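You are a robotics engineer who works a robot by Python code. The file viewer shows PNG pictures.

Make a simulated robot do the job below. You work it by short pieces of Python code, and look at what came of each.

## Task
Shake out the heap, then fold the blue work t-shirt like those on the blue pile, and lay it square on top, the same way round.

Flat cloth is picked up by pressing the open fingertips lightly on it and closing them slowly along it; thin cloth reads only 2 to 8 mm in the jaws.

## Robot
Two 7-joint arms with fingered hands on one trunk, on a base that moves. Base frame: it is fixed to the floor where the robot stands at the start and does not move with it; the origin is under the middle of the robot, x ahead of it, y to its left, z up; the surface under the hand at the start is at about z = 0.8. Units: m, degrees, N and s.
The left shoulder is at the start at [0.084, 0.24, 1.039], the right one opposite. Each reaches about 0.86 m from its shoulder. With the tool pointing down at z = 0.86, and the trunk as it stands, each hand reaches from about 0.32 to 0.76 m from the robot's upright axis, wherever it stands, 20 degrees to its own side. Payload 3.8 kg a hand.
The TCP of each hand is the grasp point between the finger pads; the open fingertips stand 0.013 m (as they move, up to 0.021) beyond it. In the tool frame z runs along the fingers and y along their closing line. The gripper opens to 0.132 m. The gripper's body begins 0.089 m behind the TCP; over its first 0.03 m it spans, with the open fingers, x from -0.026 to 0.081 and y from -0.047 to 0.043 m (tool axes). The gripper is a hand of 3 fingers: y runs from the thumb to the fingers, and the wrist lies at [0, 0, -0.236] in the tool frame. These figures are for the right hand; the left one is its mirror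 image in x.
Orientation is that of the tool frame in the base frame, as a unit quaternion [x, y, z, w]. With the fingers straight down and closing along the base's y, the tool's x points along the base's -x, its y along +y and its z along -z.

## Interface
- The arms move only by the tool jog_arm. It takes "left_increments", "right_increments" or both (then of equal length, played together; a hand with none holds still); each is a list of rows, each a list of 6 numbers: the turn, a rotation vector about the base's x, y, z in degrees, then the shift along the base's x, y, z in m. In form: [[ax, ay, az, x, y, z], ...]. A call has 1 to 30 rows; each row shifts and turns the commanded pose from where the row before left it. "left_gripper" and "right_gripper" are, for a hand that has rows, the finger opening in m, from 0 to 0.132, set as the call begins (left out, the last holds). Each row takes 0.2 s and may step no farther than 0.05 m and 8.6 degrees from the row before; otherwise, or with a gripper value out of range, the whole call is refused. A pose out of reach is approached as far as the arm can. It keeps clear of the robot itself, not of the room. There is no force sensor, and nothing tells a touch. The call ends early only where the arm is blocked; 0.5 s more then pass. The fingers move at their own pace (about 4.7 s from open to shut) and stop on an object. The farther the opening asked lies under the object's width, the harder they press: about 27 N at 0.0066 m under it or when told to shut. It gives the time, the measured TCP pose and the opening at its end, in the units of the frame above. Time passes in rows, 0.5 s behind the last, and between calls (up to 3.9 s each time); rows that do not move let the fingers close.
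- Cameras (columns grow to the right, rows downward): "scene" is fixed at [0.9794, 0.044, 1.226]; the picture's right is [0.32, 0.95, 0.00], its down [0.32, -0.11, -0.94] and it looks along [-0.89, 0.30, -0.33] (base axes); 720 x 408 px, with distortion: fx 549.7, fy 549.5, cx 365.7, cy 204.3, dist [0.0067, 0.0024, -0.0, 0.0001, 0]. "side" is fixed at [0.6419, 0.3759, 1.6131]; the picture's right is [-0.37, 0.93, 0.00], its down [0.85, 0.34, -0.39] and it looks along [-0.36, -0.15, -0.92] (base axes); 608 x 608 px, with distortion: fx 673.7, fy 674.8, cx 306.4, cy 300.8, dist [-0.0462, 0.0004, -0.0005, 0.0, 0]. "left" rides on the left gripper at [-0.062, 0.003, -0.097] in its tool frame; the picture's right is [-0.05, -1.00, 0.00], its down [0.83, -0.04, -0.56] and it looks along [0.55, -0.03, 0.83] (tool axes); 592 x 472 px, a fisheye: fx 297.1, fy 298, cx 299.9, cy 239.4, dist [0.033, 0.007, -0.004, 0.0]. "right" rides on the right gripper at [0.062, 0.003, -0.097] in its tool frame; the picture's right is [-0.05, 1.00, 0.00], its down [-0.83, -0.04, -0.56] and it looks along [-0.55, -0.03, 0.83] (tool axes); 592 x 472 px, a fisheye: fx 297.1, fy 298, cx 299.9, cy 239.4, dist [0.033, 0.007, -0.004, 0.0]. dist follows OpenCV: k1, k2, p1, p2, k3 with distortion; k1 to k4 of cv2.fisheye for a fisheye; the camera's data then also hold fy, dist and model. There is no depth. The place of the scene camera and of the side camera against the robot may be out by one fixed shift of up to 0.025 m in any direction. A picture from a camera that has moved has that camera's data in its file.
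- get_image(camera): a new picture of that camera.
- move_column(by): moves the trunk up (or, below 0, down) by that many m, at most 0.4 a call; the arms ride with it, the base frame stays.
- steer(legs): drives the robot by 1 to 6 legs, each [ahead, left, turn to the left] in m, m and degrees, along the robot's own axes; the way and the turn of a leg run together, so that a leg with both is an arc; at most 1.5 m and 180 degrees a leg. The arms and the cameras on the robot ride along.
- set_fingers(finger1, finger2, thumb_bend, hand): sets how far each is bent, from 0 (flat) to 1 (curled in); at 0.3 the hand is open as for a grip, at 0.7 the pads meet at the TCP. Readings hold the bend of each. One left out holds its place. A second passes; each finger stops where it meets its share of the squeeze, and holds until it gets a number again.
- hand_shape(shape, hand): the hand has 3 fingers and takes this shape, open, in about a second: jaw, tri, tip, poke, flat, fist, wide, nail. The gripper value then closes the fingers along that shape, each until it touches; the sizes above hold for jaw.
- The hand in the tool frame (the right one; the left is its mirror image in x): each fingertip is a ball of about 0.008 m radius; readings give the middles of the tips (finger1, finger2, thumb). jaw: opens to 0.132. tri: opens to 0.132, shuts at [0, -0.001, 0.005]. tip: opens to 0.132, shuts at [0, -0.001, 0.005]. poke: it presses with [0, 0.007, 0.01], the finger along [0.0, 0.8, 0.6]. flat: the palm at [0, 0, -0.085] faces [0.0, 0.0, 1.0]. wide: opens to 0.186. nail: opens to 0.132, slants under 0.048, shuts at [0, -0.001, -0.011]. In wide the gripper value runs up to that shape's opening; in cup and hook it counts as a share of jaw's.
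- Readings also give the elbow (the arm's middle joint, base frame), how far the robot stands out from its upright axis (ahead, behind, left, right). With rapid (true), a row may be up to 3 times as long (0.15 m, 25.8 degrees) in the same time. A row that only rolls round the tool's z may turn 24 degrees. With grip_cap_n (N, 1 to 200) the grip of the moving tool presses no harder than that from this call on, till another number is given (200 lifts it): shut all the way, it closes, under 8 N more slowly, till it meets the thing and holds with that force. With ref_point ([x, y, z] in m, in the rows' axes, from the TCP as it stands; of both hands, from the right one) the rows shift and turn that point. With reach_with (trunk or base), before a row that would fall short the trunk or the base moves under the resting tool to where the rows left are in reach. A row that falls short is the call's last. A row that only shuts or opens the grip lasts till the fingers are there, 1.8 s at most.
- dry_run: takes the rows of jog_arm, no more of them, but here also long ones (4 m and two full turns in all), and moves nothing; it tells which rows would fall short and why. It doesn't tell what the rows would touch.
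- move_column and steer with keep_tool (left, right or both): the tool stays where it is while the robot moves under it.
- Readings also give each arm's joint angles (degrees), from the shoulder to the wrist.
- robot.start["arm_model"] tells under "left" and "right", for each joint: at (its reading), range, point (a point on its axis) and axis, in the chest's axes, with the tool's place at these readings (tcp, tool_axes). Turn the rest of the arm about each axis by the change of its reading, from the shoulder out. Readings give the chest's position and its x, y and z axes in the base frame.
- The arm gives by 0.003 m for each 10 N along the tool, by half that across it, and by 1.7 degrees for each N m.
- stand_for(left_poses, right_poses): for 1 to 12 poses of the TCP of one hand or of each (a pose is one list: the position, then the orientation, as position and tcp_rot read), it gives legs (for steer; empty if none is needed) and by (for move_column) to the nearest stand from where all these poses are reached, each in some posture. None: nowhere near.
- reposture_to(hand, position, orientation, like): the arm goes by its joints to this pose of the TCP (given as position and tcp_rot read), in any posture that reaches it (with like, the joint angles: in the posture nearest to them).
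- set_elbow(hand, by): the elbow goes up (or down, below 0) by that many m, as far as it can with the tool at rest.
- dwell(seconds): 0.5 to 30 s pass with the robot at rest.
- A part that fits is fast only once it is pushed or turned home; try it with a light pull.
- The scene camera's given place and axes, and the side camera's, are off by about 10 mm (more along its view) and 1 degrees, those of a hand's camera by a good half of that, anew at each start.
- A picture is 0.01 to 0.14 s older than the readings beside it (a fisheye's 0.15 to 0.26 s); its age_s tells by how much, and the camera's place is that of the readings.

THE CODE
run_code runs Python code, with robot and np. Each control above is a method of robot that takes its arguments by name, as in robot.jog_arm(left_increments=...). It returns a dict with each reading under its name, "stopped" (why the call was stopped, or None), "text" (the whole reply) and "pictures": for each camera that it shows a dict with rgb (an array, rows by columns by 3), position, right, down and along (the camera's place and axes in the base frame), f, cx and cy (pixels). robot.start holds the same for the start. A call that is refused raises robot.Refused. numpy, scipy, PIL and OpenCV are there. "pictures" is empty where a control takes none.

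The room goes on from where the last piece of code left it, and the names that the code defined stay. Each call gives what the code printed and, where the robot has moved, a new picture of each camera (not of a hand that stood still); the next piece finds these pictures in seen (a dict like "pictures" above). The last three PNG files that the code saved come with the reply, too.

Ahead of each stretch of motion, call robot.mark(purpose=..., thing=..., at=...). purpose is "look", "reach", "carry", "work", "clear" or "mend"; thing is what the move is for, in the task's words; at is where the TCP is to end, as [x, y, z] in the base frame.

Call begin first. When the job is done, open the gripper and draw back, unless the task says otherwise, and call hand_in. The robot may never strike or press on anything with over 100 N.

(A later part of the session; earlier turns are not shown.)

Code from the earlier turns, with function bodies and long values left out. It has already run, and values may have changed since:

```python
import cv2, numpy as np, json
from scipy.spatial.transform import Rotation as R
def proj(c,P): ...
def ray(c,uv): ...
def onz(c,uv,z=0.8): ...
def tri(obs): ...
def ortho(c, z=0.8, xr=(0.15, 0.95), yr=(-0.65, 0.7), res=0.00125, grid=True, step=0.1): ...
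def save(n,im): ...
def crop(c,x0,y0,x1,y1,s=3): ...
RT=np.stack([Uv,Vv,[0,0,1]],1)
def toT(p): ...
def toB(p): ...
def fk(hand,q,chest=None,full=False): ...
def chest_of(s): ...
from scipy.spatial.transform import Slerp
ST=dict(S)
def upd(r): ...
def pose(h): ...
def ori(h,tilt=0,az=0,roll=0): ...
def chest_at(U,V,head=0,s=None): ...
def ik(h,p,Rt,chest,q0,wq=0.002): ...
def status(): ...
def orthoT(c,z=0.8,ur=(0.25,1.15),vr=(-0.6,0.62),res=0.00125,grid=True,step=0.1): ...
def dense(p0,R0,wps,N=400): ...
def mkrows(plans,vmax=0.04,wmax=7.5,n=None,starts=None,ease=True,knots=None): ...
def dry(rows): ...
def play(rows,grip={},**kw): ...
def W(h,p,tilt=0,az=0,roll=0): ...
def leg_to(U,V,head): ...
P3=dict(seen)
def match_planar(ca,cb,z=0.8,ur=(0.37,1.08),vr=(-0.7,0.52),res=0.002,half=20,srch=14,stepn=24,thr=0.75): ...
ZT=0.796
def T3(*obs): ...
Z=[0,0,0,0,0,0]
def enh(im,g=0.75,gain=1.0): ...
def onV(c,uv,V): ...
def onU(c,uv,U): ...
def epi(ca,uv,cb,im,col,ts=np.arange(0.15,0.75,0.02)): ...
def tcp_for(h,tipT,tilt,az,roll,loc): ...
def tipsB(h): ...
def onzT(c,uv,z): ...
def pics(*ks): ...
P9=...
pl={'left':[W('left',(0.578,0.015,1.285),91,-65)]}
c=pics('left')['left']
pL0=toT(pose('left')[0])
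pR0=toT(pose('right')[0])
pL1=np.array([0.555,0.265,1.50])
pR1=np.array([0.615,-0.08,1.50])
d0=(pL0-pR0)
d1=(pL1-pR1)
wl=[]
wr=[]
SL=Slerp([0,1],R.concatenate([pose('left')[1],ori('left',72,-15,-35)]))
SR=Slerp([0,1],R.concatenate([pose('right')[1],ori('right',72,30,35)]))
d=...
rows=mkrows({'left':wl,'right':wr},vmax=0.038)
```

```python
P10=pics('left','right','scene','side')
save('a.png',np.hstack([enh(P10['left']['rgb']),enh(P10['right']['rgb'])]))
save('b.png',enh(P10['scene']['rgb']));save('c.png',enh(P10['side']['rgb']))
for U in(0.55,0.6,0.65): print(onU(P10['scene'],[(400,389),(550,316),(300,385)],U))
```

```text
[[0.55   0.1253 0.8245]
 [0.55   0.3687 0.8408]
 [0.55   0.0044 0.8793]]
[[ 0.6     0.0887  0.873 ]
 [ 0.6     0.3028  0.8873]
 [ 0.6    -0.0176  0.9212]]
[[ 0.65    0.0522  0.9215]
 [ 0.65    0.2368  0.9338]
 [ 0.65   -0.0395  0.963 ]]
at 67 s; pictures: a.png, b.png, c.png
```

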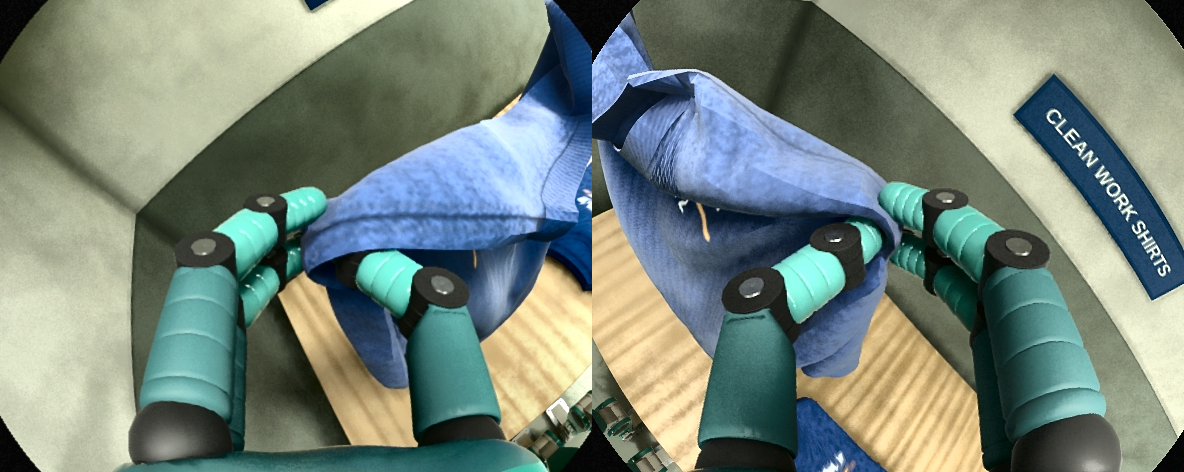

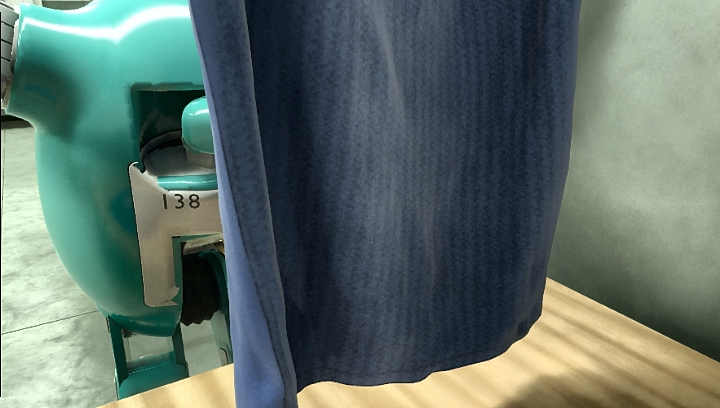

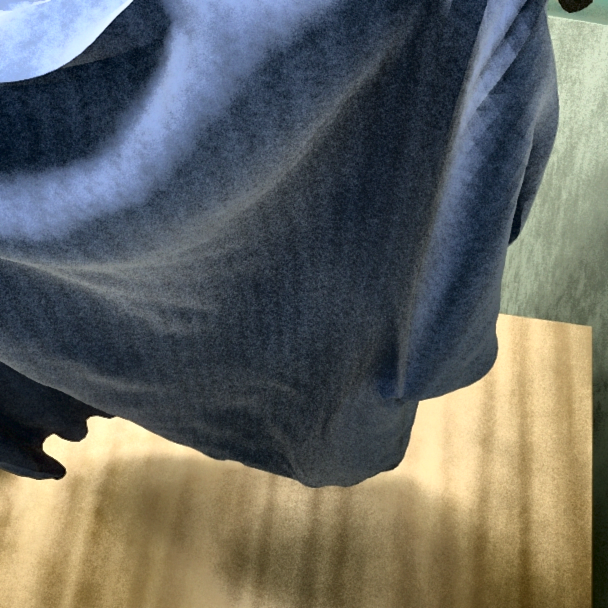

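```python
pL1=np.array([0.552,0.272,1.50]);pR1=np.array([0.619,-0.103,1.50]);print(np.linalg.norm(pL1-pR1))
rows=mkrows({'left':[W('left',pL1,70,-10,-55)],'right':[W('right',pR1,70,27,55)]})
if dry(rows):
    r=play(rows); status()
    print(toT(pose('left')[0])-pL1,toT(pose('right')[0])-pR1)
```

```text
0.380938315216519
dry 5 rows: every row is in reach
left T [0.5514 0.2727 1.4999] z [ 0.93 -0.16 -0.34] y [0.38 0.52 0.77] grip 0.0 q [115.3, 79.3, -23.3, 105.8, -99.1, 101.5, -102.6] elb [0.335 0.489 1.341]
right T [ 0.6196 -0.1026  1.5   ] z [ 0.84  0.42 -0.35] y [ 0.51 -0.38  0.77] grip 0.0 q [120.8, 66.3, -37.6, 96.2, 81.8, -84.2, 73.0] elb [ 0.388 -0.4    1.36 ]
t 67.9 base T [0.138 0.016] 0.2 chest [0.131 0.014 1.174] [ 0.96  0.23 -0.18] [-0.47, 0.011] stopped None
[-0.0006  0.0007 -0.0001] [0.0006 0.0004 0.    ]
at 68 s; pictures: scene, right, left, side
```

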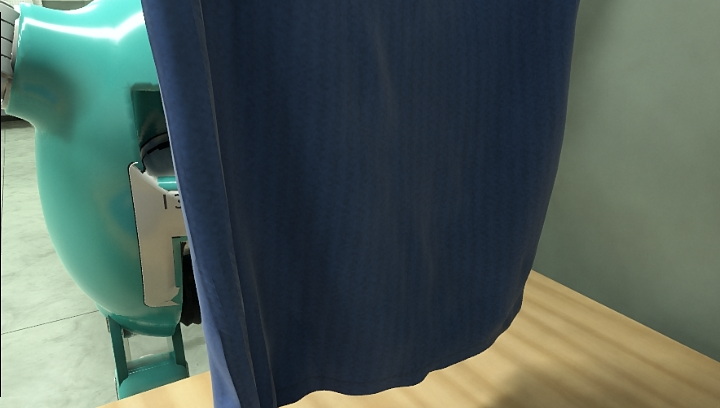

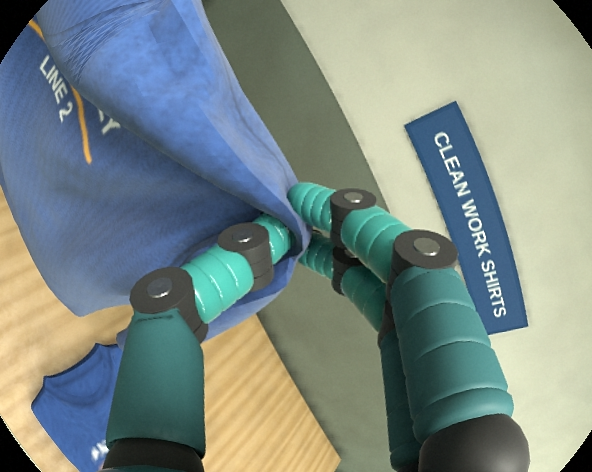

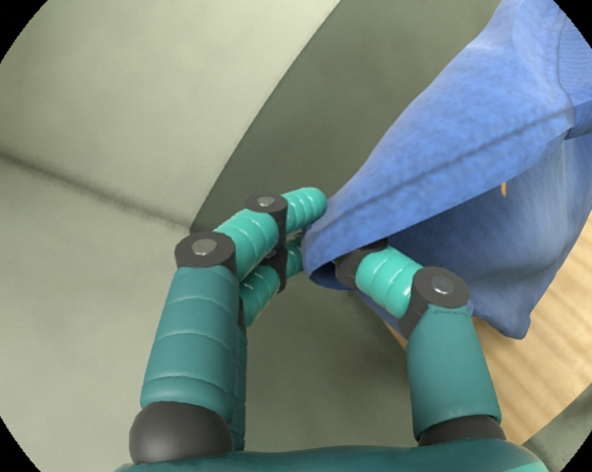

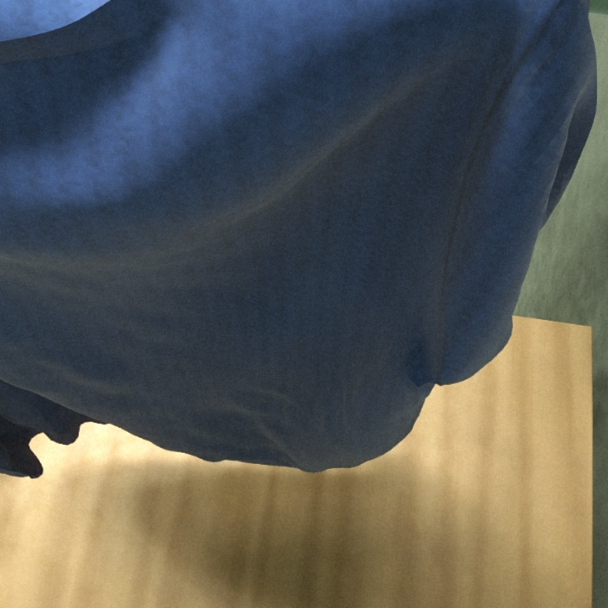

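```python
n=np.array([np.cos(np.radians(10)),np.sin(np.radians(10)),0]); l=np.array([-n[1],n[0],0])
up=np.r_[toB(-l*12),toB(n*0.07+[0,0,0.10])]
seq=np.array([up,np.zeros(6),-up,np.zeros(6),up,np.zeros(6),-up,np.zeros(6)])
if dry({'left':seq,'right':seq}):
    robot.mark(purpose='work',thing='blue work t-shirt: shake it out',at=pose('left')[0].tolist())
    r=upd(robot.jog_arm(left_increments=seq.tolist(),right_increments=seq.tolist(),rapid=True)); status()
```

```text
dry 8 rows: every row is in reach
left T [0.5516 0.2724 1.5005] z [ 0.92 -0.16 -0.34] y [0.38 0.51 0.77] grip 0.0 q [115.7, 79.1, -23.2, 105.4, -99.1, 101.7, -103.1] elb [0.335 0.488 1.34 ]
right T [ 0.6188 -0.1028  1.5004] z [ 0.84  0.42 -0.35] y [ 0.51 -0.38  0.77] grip 0.0 q [120.8, 66.0, -36.8, 96.4, 81.3, -84.8, 73.1] elb [ 0.39  -0.399  1.358]
t 72.0 base T [0.138 0.016] 0.2 chest [0.132 0.014 1.174] [ 0.96  0.23 -0.18] [-0.47, 0.011] stopped None
at 72 s; pictures: scene, side
```

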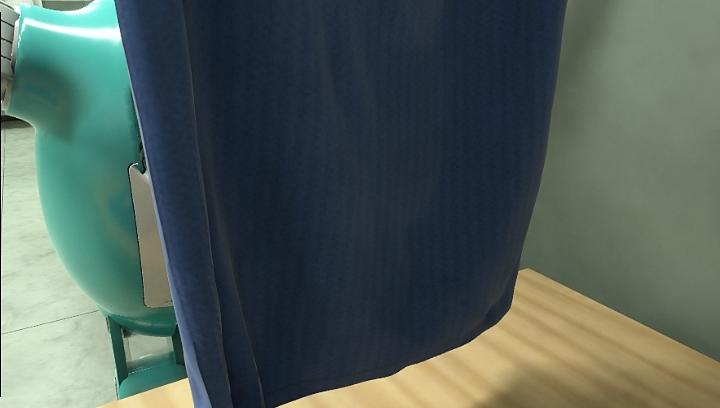

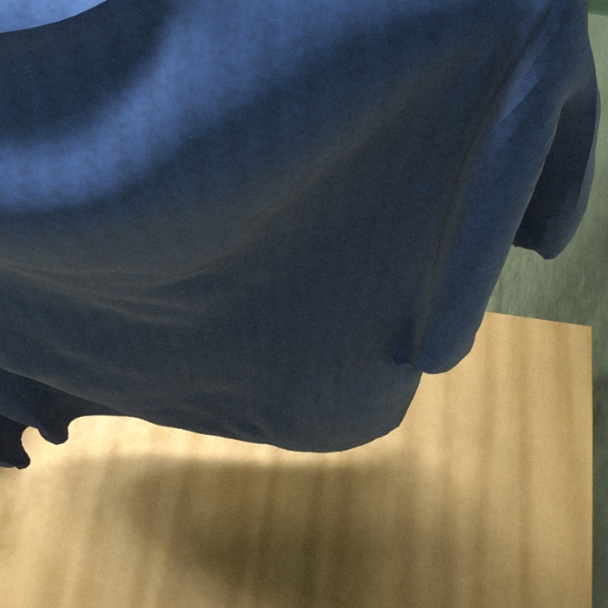

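```python
P11=pics('left','right','scene','side')
save('a.png',np.hstack([enh(P11['left']['rgb']),enh(P11['right']['rgb'])]))
save('b.png',enh(P11['scene']['rgb']));save('c.png',enh(P11['side']['rgb']))
print(onU(P3['scene'],[(122,385),(288,340),(130,330),(265,300)],0.14))
```

```text
[[ 0.14   -0.1216  0.6617]
 [ 0.14    0.1645  0.6449]
 [ 0.14   -0.0973  0.7545]
 [ 0.14    0.1252  0.7409]]
at 76 s; pictures: a.png, b.png, c.png
```

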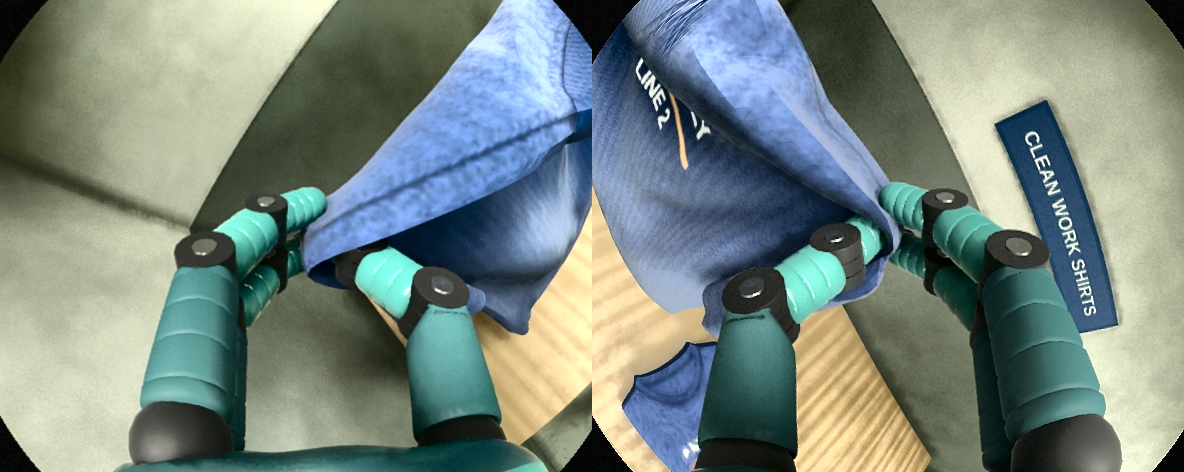

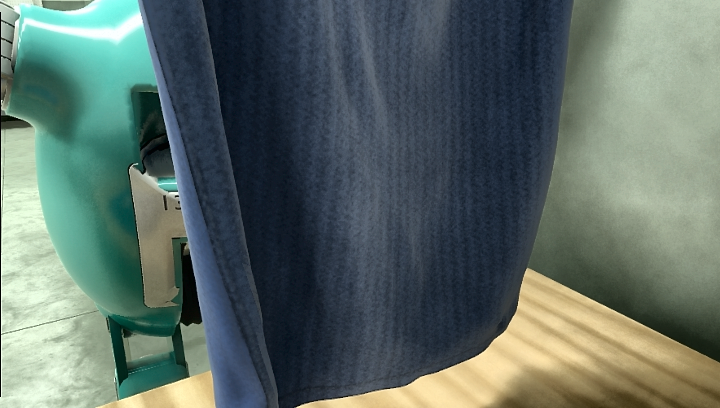

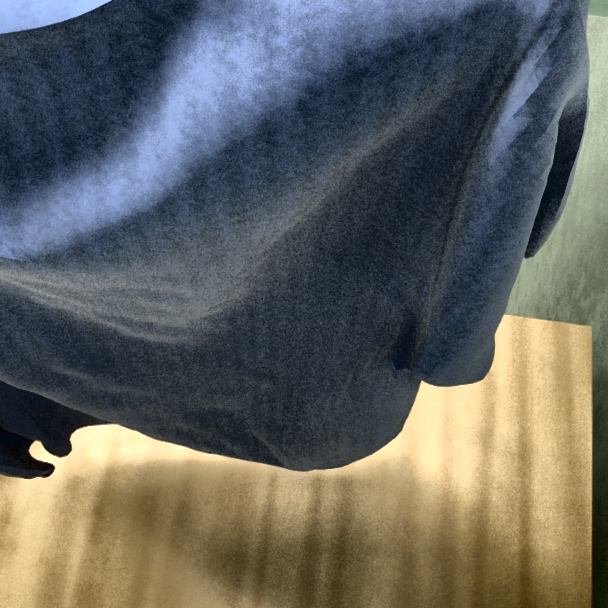

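```python
print('left',onzT(P11['left'],[(527,333),(505,330),(483,312),(540,300),(590,190)],0.885).round(3))
print('right',onzT(P11['right'],[(75,305),(105,308),(45,260),(10,195)],0.885).round(3))
print('scene',onzT(P11['scene'],[(517,308),(505,328),(480,352),(410,380),(340,393),(280,407)],0.885).round(3))
print('side',onzT(P11['side'],[(418,385),(402,430),(360,462),(310,470),(210,450),(110,424),(70,455),(50,475)],0.885).round(3))
def chest_at(U,V,head=0):
    cp=np.array([-0.0075,0,1.1746]);cR=np.array([[0.9843,0,-0.1767],[0,1,0],[0.1767,0,0.9843]]).T
    Rz=RT@R.from_euler('z',head,degrees=True).as_matrix()
    return toB([U,V,0])+Rz@cp,Rz@cR
def sim(h,seq,q0=None):
    q=np.array(q0 if q0 is not None else ST[h+'_joint angles'])
    for st,p,o in seq:
        q,e,el=ik(h,toB(p),ori(h,*o),chest_at(*st),q,wq=0.004)
        print(h,st,np.round(p,2),o,q.round(0),'err',round(e,3),'elb',el.round(2))
A=(0.14,0.04,45);B=(0.14,-0.25,42)
sim('left',[(A,(0.42,0.47,1.44),(70,55,-55)),(A,(0.42,0.33,1.30),(60,30,-45)),(A,(0.42,0.2,1.16),(45,0,-30)),(B,(0.42,0.2,1.16),(45,0,-30)),(B,(0.42,0.0,0.98),(25,10,-30)),(B,(0.42,-0.13,0.85),(15,20,-30))])
sim('right',[(A,(0.80,0.47,1.44),(85,60,70)),(A,(0.8,0.33,1.30),(75,60,70)),(A,(0.8,0.2,1.16),(70,50,80)),(B,(0.8,0.2,1.16),(70,50,80)),(B,(0.8,0.0,0.98),(50,45,85)),(B,(0.8,-0.13,0.85),(35,45,90))])
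```

```text
left [[ 0.534  0.279  0.885]
 [ 0.574  0.308  0.885]
 [ 0.638  0.316  0.885]
 [ 0.561  0.212  0.885]
 [ 0.615 -0.042  0.885]]
right [[ 0.634 -0.066  0.885]
 [ 0.692 -0.101  0.885]
 [ 0.613  0.044  0.885]
 [ 0.584  0.204  0.885]]
scene [[ 0.564  0.287  0.885]
 [ 0.588  0.242  0.885]
 [ 0.608  0.186  0.885]
 [ 0.607  0.096  0.885]
 [ 0.587  0.028  0.885]
 [ 0.575 -0.027  0.885]]
side [[ 0.486  0.313  0.885]
 [ 0.539  0.301  0.885]
 [ 0.58   0.26   0.885]
 [ 0.597  0.208  0.885]
 [ 0.592  0.099  0.885]
 [ 0.582 -0.016  0.885]
 [ 0.622 -0.05   0.885]
 [ 0.646 -0.065  0.885]]
left (0.14, 0.04, 45) [0.42 0.47 1.44] (70, 55, -55) [ 125.   49.  -48.  101. -128.  113.  -76.] err 0.0 elb [0.12 0.48 1.37]
left (0.14, 0.04, 45) [0.42 0.33 1.3 ] (60, 30, -45) [ 112.   42.  -40.  127. -115.  112.  -53.] err 0.0 elb [0.15 0.49 1.31]
left (0.14, 0.04, 45) [0.42 0.2  1.16] (45, 0, -30) [ 100.   29.  -43.  135. -111.  101.  -46.] err 0.0 elb [0.21 0.48 1.22]
left (0.14, -0.25, 42) [0.42 0.2  1.16] (45, 0, -30) [  68.   58.  -16.  115. -101.   88. -101.] err 0.0 elb [0.03 0.27 1.13]
left (0.14, -0.25, 42) [0.42 0.   0.98] (25, 10, -30) [  70.   30.  -47.  129. -124.  108.  -59.] err 0.0 elb [0.17 0.2  1.06]
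left (0.14, -0.25, 42) [ 0.42 -0.13  0.85] (15, 20, -30) [  64.    8.  -67.  114. -139.  109.  -41.] err 0.0 elb [0.22 0.09 0.99]
right (0.14, 0.04, 45) [0.8  0.47 1.44] (85, 60, 70) [110.  49. -51.  57.  58. -42.  45.] err 0.0 elb [0.61 0.02 1.3 ]
right (0.14, 0.04, 45) [0.8  0.33 1.3 ] (75, 60, 70) [ 90.  78. -51.  96.  63. -45.  59.] err 0.0 elb [ 0.65 -0.14  1.25]
right (0.14, 0.04, 45) [0.8  0.2  1.16] (70, 50, 80) [ 70. 100. -55. 121.  41. -38.  80.] err 0.0 elb [ 0.6  -0.26  1.26]
right (0.14, -0.25, 42) [0.8  0.2  1.16] (70, 50, 80) [ 96.  42. -66.  68.  36. -46.  68.] err 0.0 elb [ 0.62 -0.26  1.21]
right (0.14, -0.25, 42) [0.8  0.   0.98] (50, 45, 85) [ 80.  68. -73. 100.  44. -51.  71.] err 0.0 elb [ 0.65 -0.42  1.18]
right (0.14, -0.25, 42) [ 0.8  -0.13  0.85] (35, 45, 90) [ 70.  77. -81. 101.  53. -40.  57.] err 0.0 elb [ 0.64 -0.49  1.17]
at 76 s; pictures: none, as the robot has not moved
```

```python
def rel2now(p,st):
    """table point p as it must stand now so that it ends at p when the base goes to stand st"""
    a=np.radians(st[2]); d=np.array(p[:2])-st[:2]
    f=d@[np.cos(a),np.sin(a)]; l=d@[-np.sin(a),np.cos(a)]
    x,y,hd=ST['robot x, y, heading']; b=toT([x,y,0]); a=np.radians(hd-13)
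    return np.array([b[0]+f*np.cos(a)-l*np.sin(a),b[1]+f*np.sin(a)+l*np.cos(a),p[2]])
def pair(C,phi,sep):
    e=np.array([np.sin(np.radians(phi)),-np.cos(np.radians(phi)),0]); C=np.array(C,float)
    return C-e*sep/2,C+e*sep/2
A=(0.14,0.04,45)
L1,R1=pair((0.565,0.47,1.50),90,0.385); L1n,R1n=rel2now(L1,A),rel2now(R1,A); print(L1n,R1n)
C0=(toT(pose('left')[0])+toT(pose('right')[0]))/2; C1=(L1n+R1n)/2
wl=[];wr=[]
SL=Slerp([0,1],R.concatenate([pose('left')[1],ori('left',78,8,-55)]));SR=Slerp([0,1],R.concatenate([pose('right')[1],ori('right',82,15,68)]))
for s in(0.33,0.66,1):
    a,b=pair(C0+(C1-C0)*s,10+s*35.2,0.381+0.004*s); wl.append((toB(a),SL(s)));wr.append((toB(b),SR(s)))
rows=mkrows({'left':wl,'right':wr},vmax=0.035)
if dry(rows):
    robot.mark(purpose='carry',thing='blue work t-shirt: to the free end of the table',at=toB(L1).tolist())
    r=play(rows); status(); print(ST['stands out'])
```

```text
[0.6064 0.1571 1.5   ] [ 0.8795 -0.1142  1.5   ]
dry 10 rows: every row is in reach
left T [0.6063 0.1576 1.4996] z [ 0.97  0.14 -0.21] y [0.08 0.59 0.8 ] grip 0.0 q [135.4, 61.2, -56.8, 105.5, -120.9, 104.7, -76.0] elb [0.372 0.389 1.41 ]
right T [ 0.8793 -0.1132  1.4996] z [ 0.95  0.26 -0.15] y [ 0.23 -0.33  0.92] grip 0.0 q [119.3, 43.9, -48.7, 49.3, 61.0, -52.7, 42.8] elb [ 0.455 -0.289  1.342]
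t 78.6 base T [0.138 0.016] 0.2 chest [0.131 0.014 1.174] [ 0.96  0.23 -0.18] [-0.47, 0.011] stopped None
[0.76, 0.28, 0.44, 0.38]
at 79 s; pictures: scene, right, left, side
```

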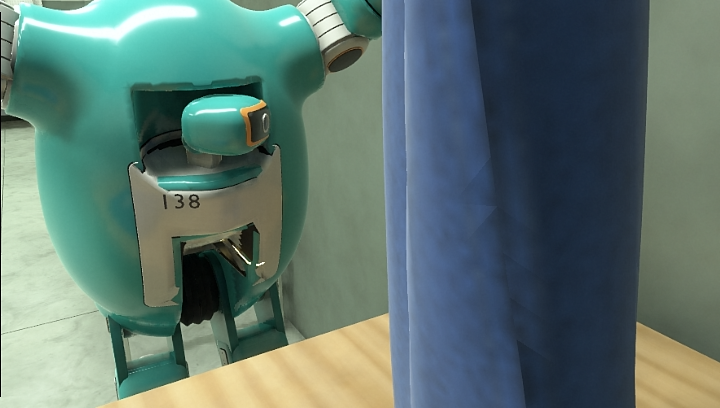

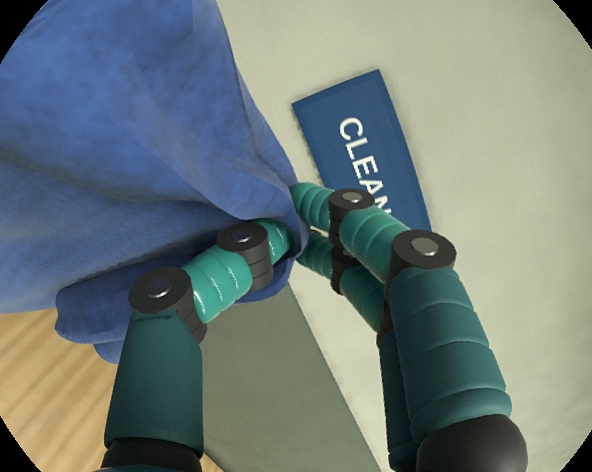

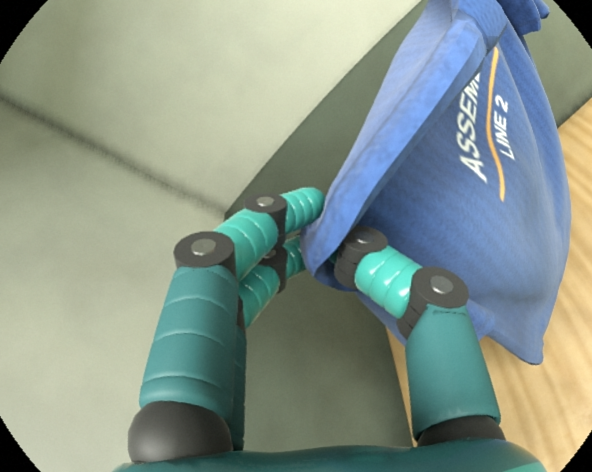

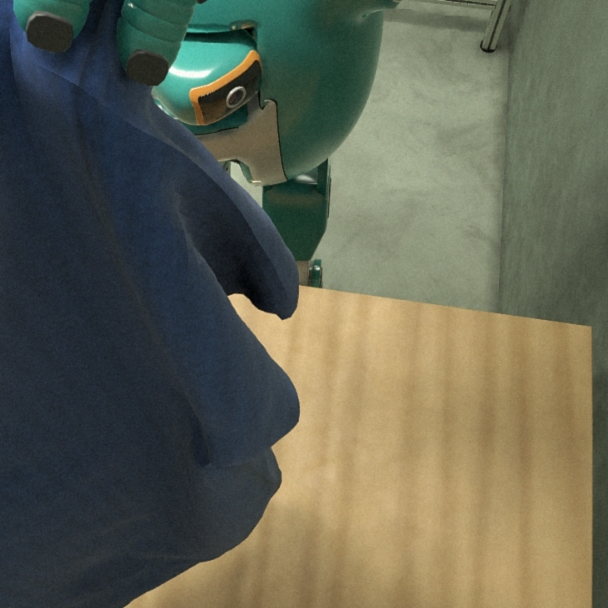

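```python
lg=leg_to(0.14,0.035,45); print(lg)
r=upd(robot.steer(legs=[lg])); status(); print(ST['stands out'])
```

```text
[0.008894016430210759, 0.01699505064642669, 44.8]
left T [0.3685 0.466  1.4997] z [ 0.58  0.79 -0.21] y [-0.36  0.48  0.8 ] grip 0.0 q [135.4, 61.2, -56.8, 105.4, -121.0, 104.7, -75.9] elb [0.039 0.463 1.41 ]
right T [0.7534 0.469  1.4993] z [ 0.48  0.86 -0.14] y [ 0.4  -0.07  0.92] grip 0.0 q [119.3, 43.9, -48.7, 49.3, 61.0, -52.6, 42.9] elb [0.58  0.044 1.342]
t 83.8 base T [0.136 0.026] 45.4 chest [0.135 0.027 1.175] [ 0.51  0.84 -0.18] [-0.47, 0.011] stopped None
[0.76, 0.28, 0.44, 0.38]
at 84 s; pictures: scene, right, left, side
```

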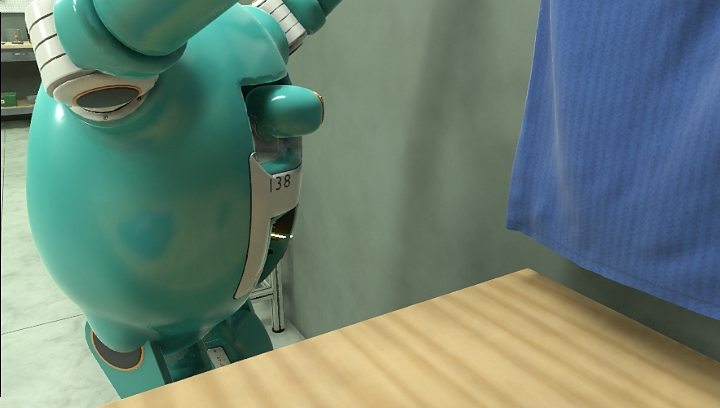

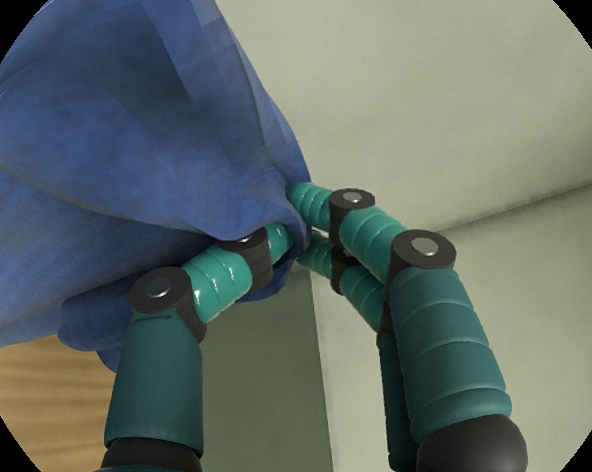

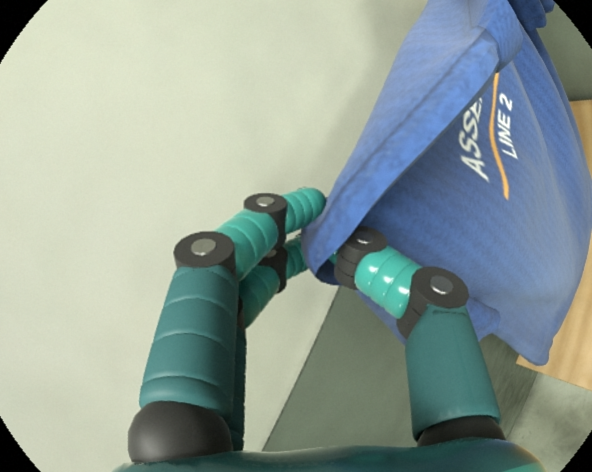

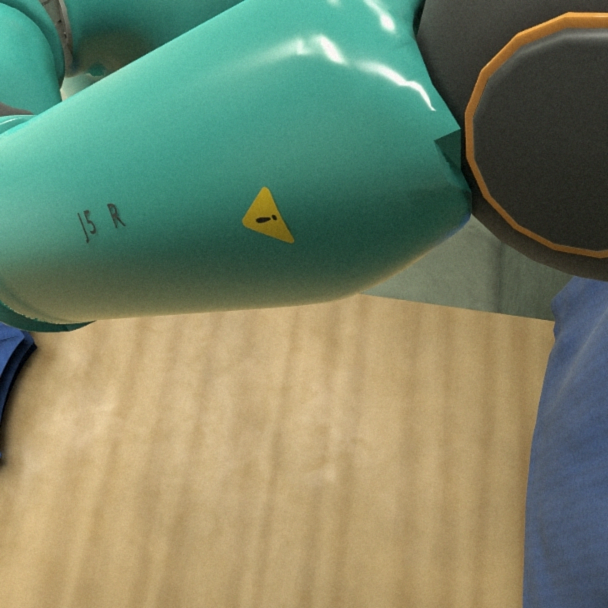

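```python
P12=pics('left','right','scene','side')
save('a.png',enh(P12['scene']['rgb']));save('b.png',enh(P12['left']['rgb']));save('c.png',enh(P12['side']['rgb']))
T3((seen['scene'],(507,228)),(seen['left'],(543,365)))
for V in(0.42,0.46,0.5): print(onV(seen['scene'],[(507,228),(600,271),(715,318)],V).round(3).tolist())
```

```text
[0.3648 0.4668 0.8823] [0.0043 0.0043]
[[0.414, 0.42, 0.909], [0.578, 0.42, 0.906], [0.72, 0.42, 0.91]]
[[0.377, 0.46, 0.888], [0.552, 0.46, 0.884], [0.704, 0.46, 0.888]]
[[0.34, 0.5, 0.867], [0.526, 0.5, 0.863], [0.688, 0.5, 0.867]]
at 88 s; pictures: a.png, b.png, c.png
```

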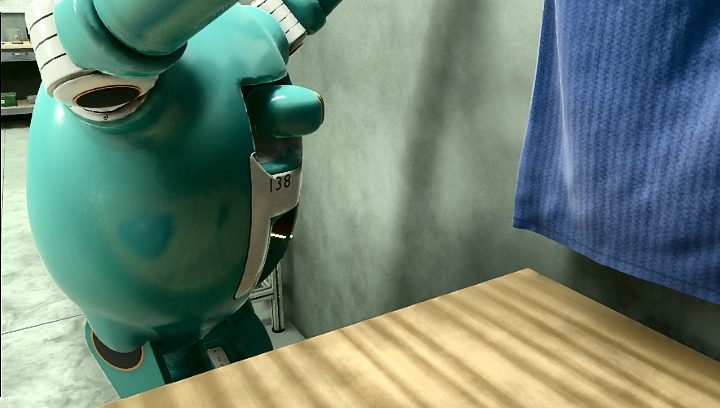

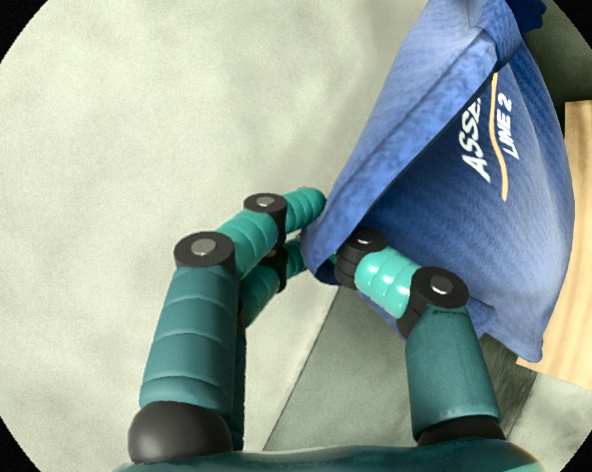

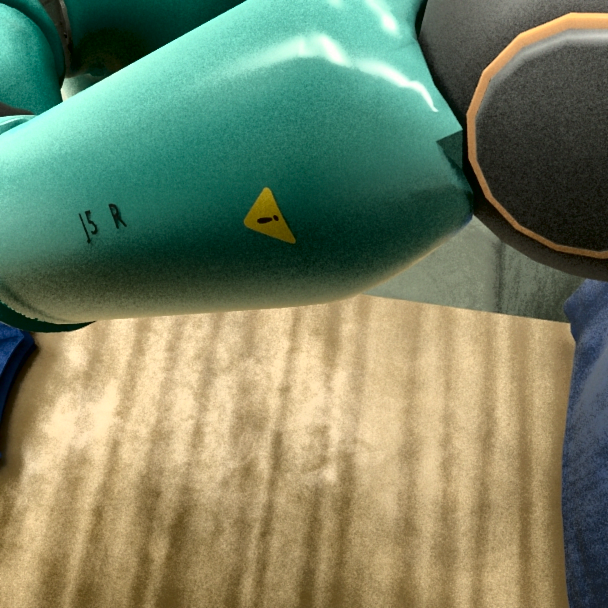

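```python
path=[((0.572,0.468,1.44),(76,52,-55),(82,60,68)),((0.60,0.41,1.39),(70,42,-50),(80,60,70)),((0.612,0.30,1.305),(60,25,-43),(75,57,74)),((0.612,0.20,1.19),(48,2,-32),(70,50,80))]
def lay(path,sep=0.385,phi=90):
    wl=[];wr=[]
    for C,oL,oR in path:
        a,b=pair(C,phi,sep); wl.append(W('left',a,*oL)); wr.append(W('right',b,*oR))
    return {'left':wl,'right':wr}
rows=mkrows(lay(path),vmax=0.035)
if dry(rows):
    robot.mark(purpose='work',thing='blue work t-shirt: lay it flat, face down',at=toB((0.42,-0.13,0.85)).tolist())
    r=play(rows); status(); print(ST['stands out'])
```

```text
dry 15 rows: every row is in reach
left T [0.4197 0.1999 1.1901] z [ 0.74  0.02 -0.67] y [0.32 0.86 0.39] grip 0.0 q [114.5, 41.8, -53.0, 135.3, -104.8, 84.9, -41.5] elb [0.158 0.478 1.313]
right T [0.8038 0.2002 1.1898] z [ 0.6   0.72 -0.34] y [0.35 0.15 0.92] grip 0.0 q [68.4, 99.2, -46.9, 118.6, 49.7, -40.7, 71.7] elb [ 0.609 -0.264  1.254]
t 92.6 base T [0.136 0.026] 45.4 chest [0.136 0.028 1.174] [ 0.51  0.84 -0.18] [-0.47, 0.011] stopped None
[0.6, 0.28, 0.37, 0.62]
at 93 s; pictures: scene, right, left, side
```

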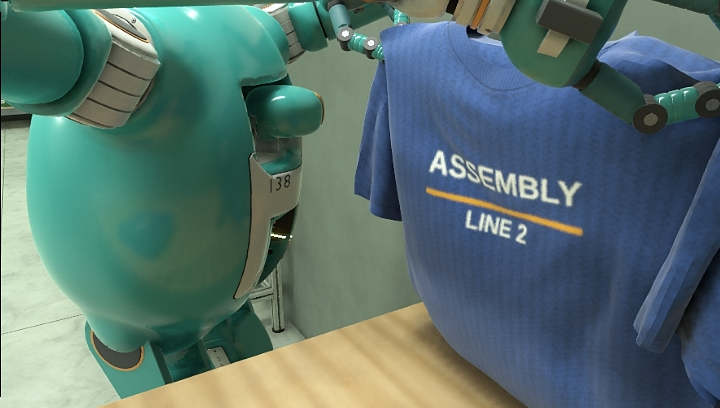

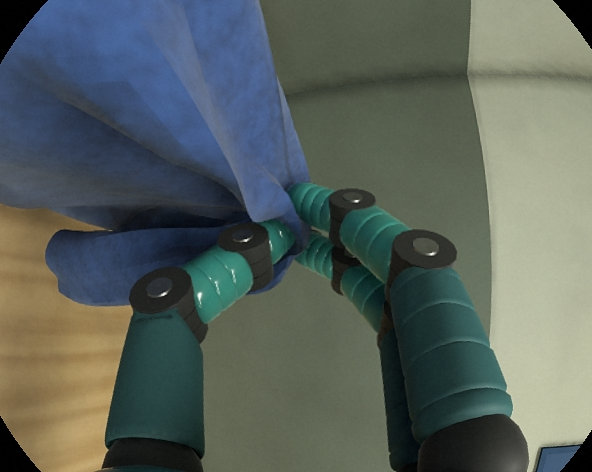

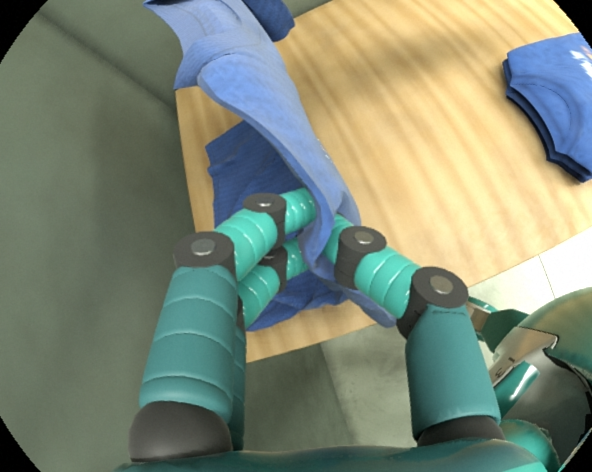

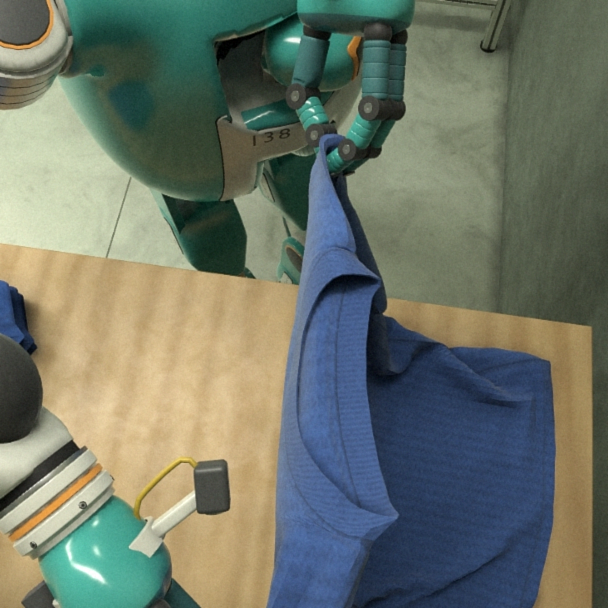

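```python
P13=pics('left','right','scene','side')
for a,b in [((655,352),(62,232)),((655,352),(58,292)),((636,330),(50,250)),((655,352),(100,305))]:
    T3((P13['scene'],a),(P13['right'],b))
T3((P13['scene'],(357,195)),(P13['left'],(390,325)))
T3((P13['scene'],(655,352)),(P13['left'],(277,41)))
T3((P13['scene'],(636,330)),(P13['left'],(294,25)))
save('a.png',orthoT(P13['side'],ZT,(0.3,0.9),(-0.2,0.6),0.001))
save('b.png',orthoT(P13['left'],ZT,(0.3,1.0),(-0.2,0.6),0.001))
save('c.png',enh(crop(P13['scene'],340,0,720,408,2.5)))
```

```text
[0.7877 0.1934 0.9888] [0.0083 0.0083]
[0.7963 0.1543 1.0071] [0.0022 0.0022]
[0.7769 0.1781 1.0062] [0.0061 0.0061]
[0.8145 0.1438 1.023 ] [0.0104 0.0104]
[0.3568 0.1932 0.987 ] [0.006 0.006]
[0.785  0.1918 0.991 ] [0.0067 0.0067]
[0.7798 0.161  1.0133] [0.0002 0.0002]
at 94 s; pictures: a.png, b.png, c.png
```

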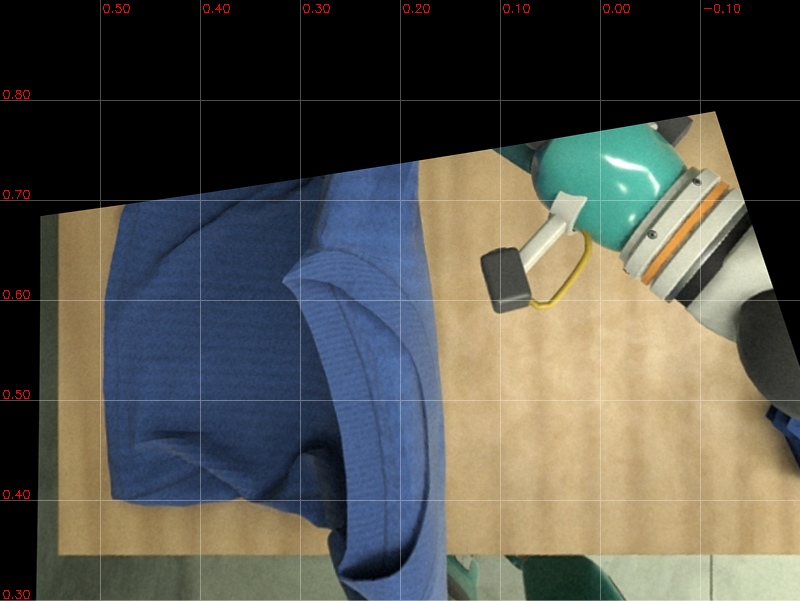

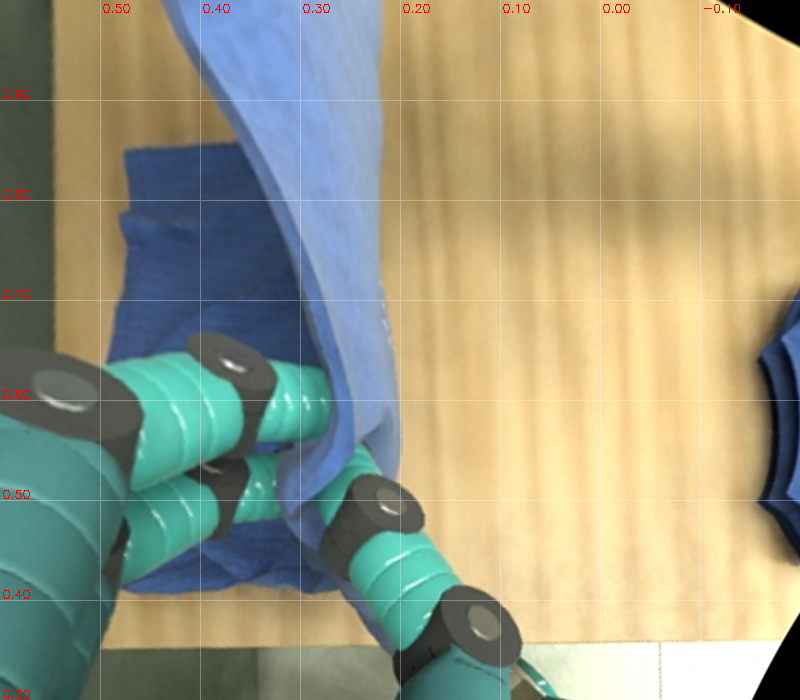

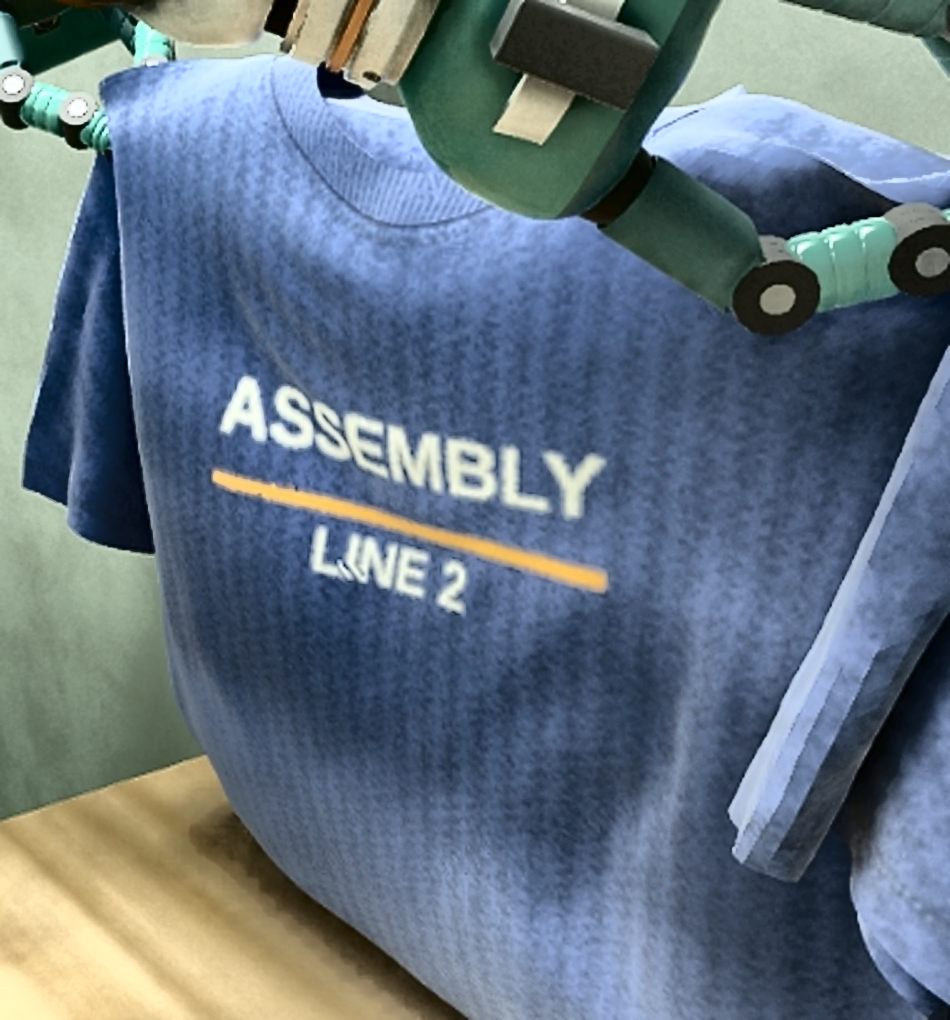

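```python
B=(0.136,-0.235,43)
for o in [(70,50,80),(60,85,95),(50,90,110),(45,80,120),(35,80,130),(50,100,100)]:
    M=RT.T@ori('right',*o).as_matrix(); print(o,'sleeve dir',(-M[:,0]).round(2),'y',M[:,1].round(2))
sim('right',[(B,(0.805,0.2,1.19),(70,50,80)),(B,(0.805,0.03,1.05),(50,90,110)),(B,(0.805,-0.135,0.85),(40,85,115))])
sim('left',[(B,(0.42,0.2,1.19),(48,2,-32)),(B,(0.42,0.03,1.05),(30,0,-15)),(B,(0.42,-0.135,0.85),(15,10,-15))])
lg=leg_to(*B); print(lg)
robot.mark(purpose='work',thing='blue work t-shirt: lay it flat, face down',at=toB((0.42,-0.13,0.85)).tolist())
r=upd(robot.steer(legs=[lg],keep_tool='both')); status(); print(ST['stands out'])
```

```text
(70, 50, 80) sleeve dir [ 0.72 -0.68 -0.16] y [0.35 0.15 0.93]
(60, 85, 95) sleeve dir [ 1.   -0.04  0.08] y [-0.04  0.5   0.86]
(50, 90, 110) sleeve dir [0.94 0.22 0.26] y [-0.34  0.6   0.72]
(45, 80, 120) sleeve dir [0.91 0.2  0.35] y [-0.39  0.69  0.61]
(35, 80, 130) sleeve dir [0.85 0.39 0.37] y [-0.52  0.73  0.44]
(50, 100, 100) sleeve dir [0.95 0.28 0.13] y [-0.28  0.59  0.75]
right (0.136, -0.235, 43) [0.8  0.2  1.19] (70, 50, 80) [ 95.  46. -61.  70.  39. -49.  63.] err 0.0 elb [ 0.62 -0.26  1.21]
right (0.136, -0.235, 43) [0.8  0.03 1.05] (50, 90, 110) [ 65.  58. -28.  72.  93. -65. -51.] err 0.0 elb [ 0.64 -0.39  1.12]
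right (0.136, -0.235, 43) [ 0.8  -0.14  0.85] (40, 85, 115) [ 34.  67. -25.  82.  94. -53. -64.] err 0.0 elb [ 0.6  -0.51  1.06]
left (0.136, -0.235, 43) [0.42 0.2  1.19] (48, 2, -32) [ 87.  75. -43. 117. -91.  66. -95.] err 0.0 elb [-0.02  0.28  1.24]
left (0.136, -0.235, 43) [0.42 0.03 1.05] (30, 0, -15) [  92.   50.  -58.  130. -105.   82.  -48.] err 0.0 elb [0.12 0.26 1.2 ]
left (0.136, -0.235, 43) [ 0.42 -0.14  0.85] (15, 10, -15) [  83.   12.  -81.  113. -124.   90.  -20.] err 0.0 elb [0.25 0.13 1.08]
[-0.18173937662447578, -0.18740637371938446, -2.3999999999999986]
left T [0.4231 0.1988 1.1894] z [ 0.74  0.02 -0.67] y [0.33 0.86 0.4 ] grip 0.0 q [87.3, 75.9, -43.8, 119.1, -91.1, 65.5, -94.1] elb [-0.017  0.286  1.243]
right T [0.8075 0.1983 1.19  ] z [ 0.61  0.72 -0.34] y [0.35 0.14 0.93] grip 0.0 q [91.1, 45.4, -55.2, 73.7, 36.1, -52.4, 61.4] elb [ 0.633 -0.259  1.196]
t 100.3 base T [ 0.14 -0.23] 42.6 chest [ 0.138 -0.234  1.175] [ 0.55  0.82 -0.17] [-0.471, 0.011] stopped None
[0.79, 0.28, 0.55, 0.43]
at 100 s; pictures: scene, right, left, side
```

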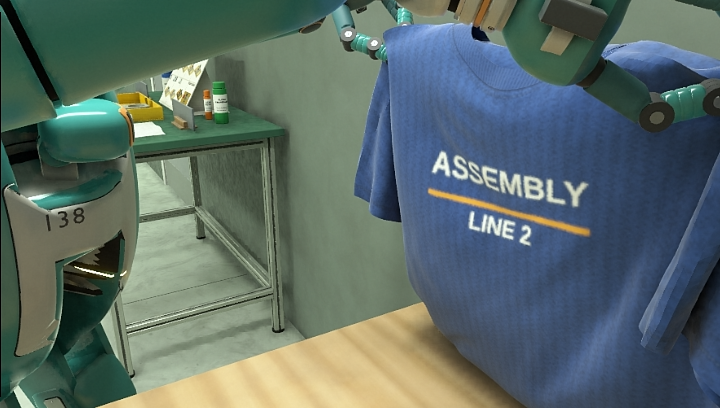

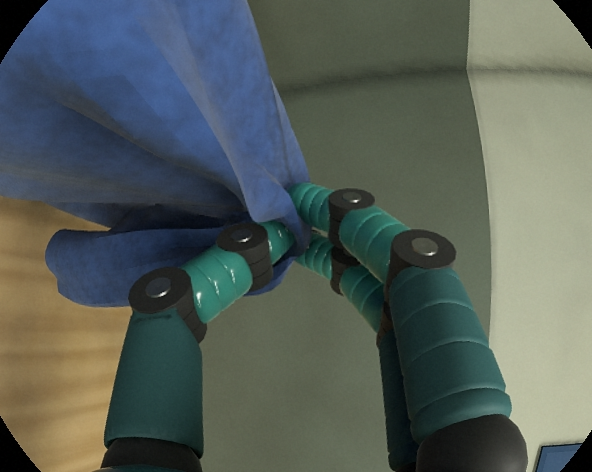

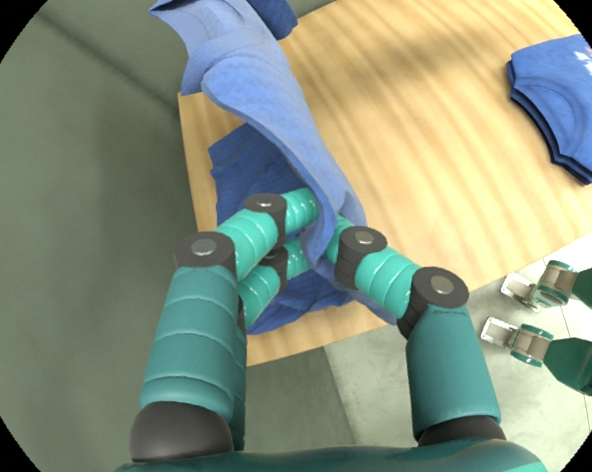

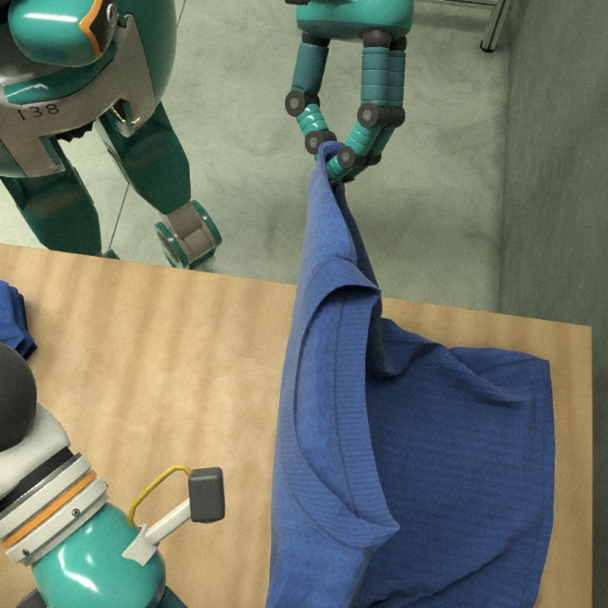

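```python
path=[((0.615,0.11,1.135),(40,0,-25),(58,80,92)),((0.615,0.02,1.06),(30,0,-15),(46,102,106))]
rows=mkrows(lay(path),vmax=0.035)
if dry(rows):
    r=play(rows); status(); print(ST['stands out'])
```

```text
dry 12 rows: every row is in reach
left T [0.4222 0.02   1.0601] z [ 0.5   0.   -0.87] y [0.22 0.97 0.13] grip 0.0 q [94.9, 48.8, -58.9, 131.6, -103.8, 82.6, -43.8] elb [0.137 0.264 1.22 ]
right T [0.8074 0.0193 1.0602] z [-0.15  0.7  -0.7 ] y [-0.41  0.6   0.69] grip 0.0 q [76.4, 62.6, -45.7, 61.7, 112.4, -69.5, -64.5] elb [ 0.655 -0.374  1.17 ]
t 103.9 base T [ 0.14 -0.23] 42.6 chest [ 0.138 -0.234  1.175] [ 0.55  0.82 -0.17] [-0.471, 0.011] stopped None
[0.68, 0.28, 0.43, 0.53]
at 104 s; pictures: scene, right, left, side
```

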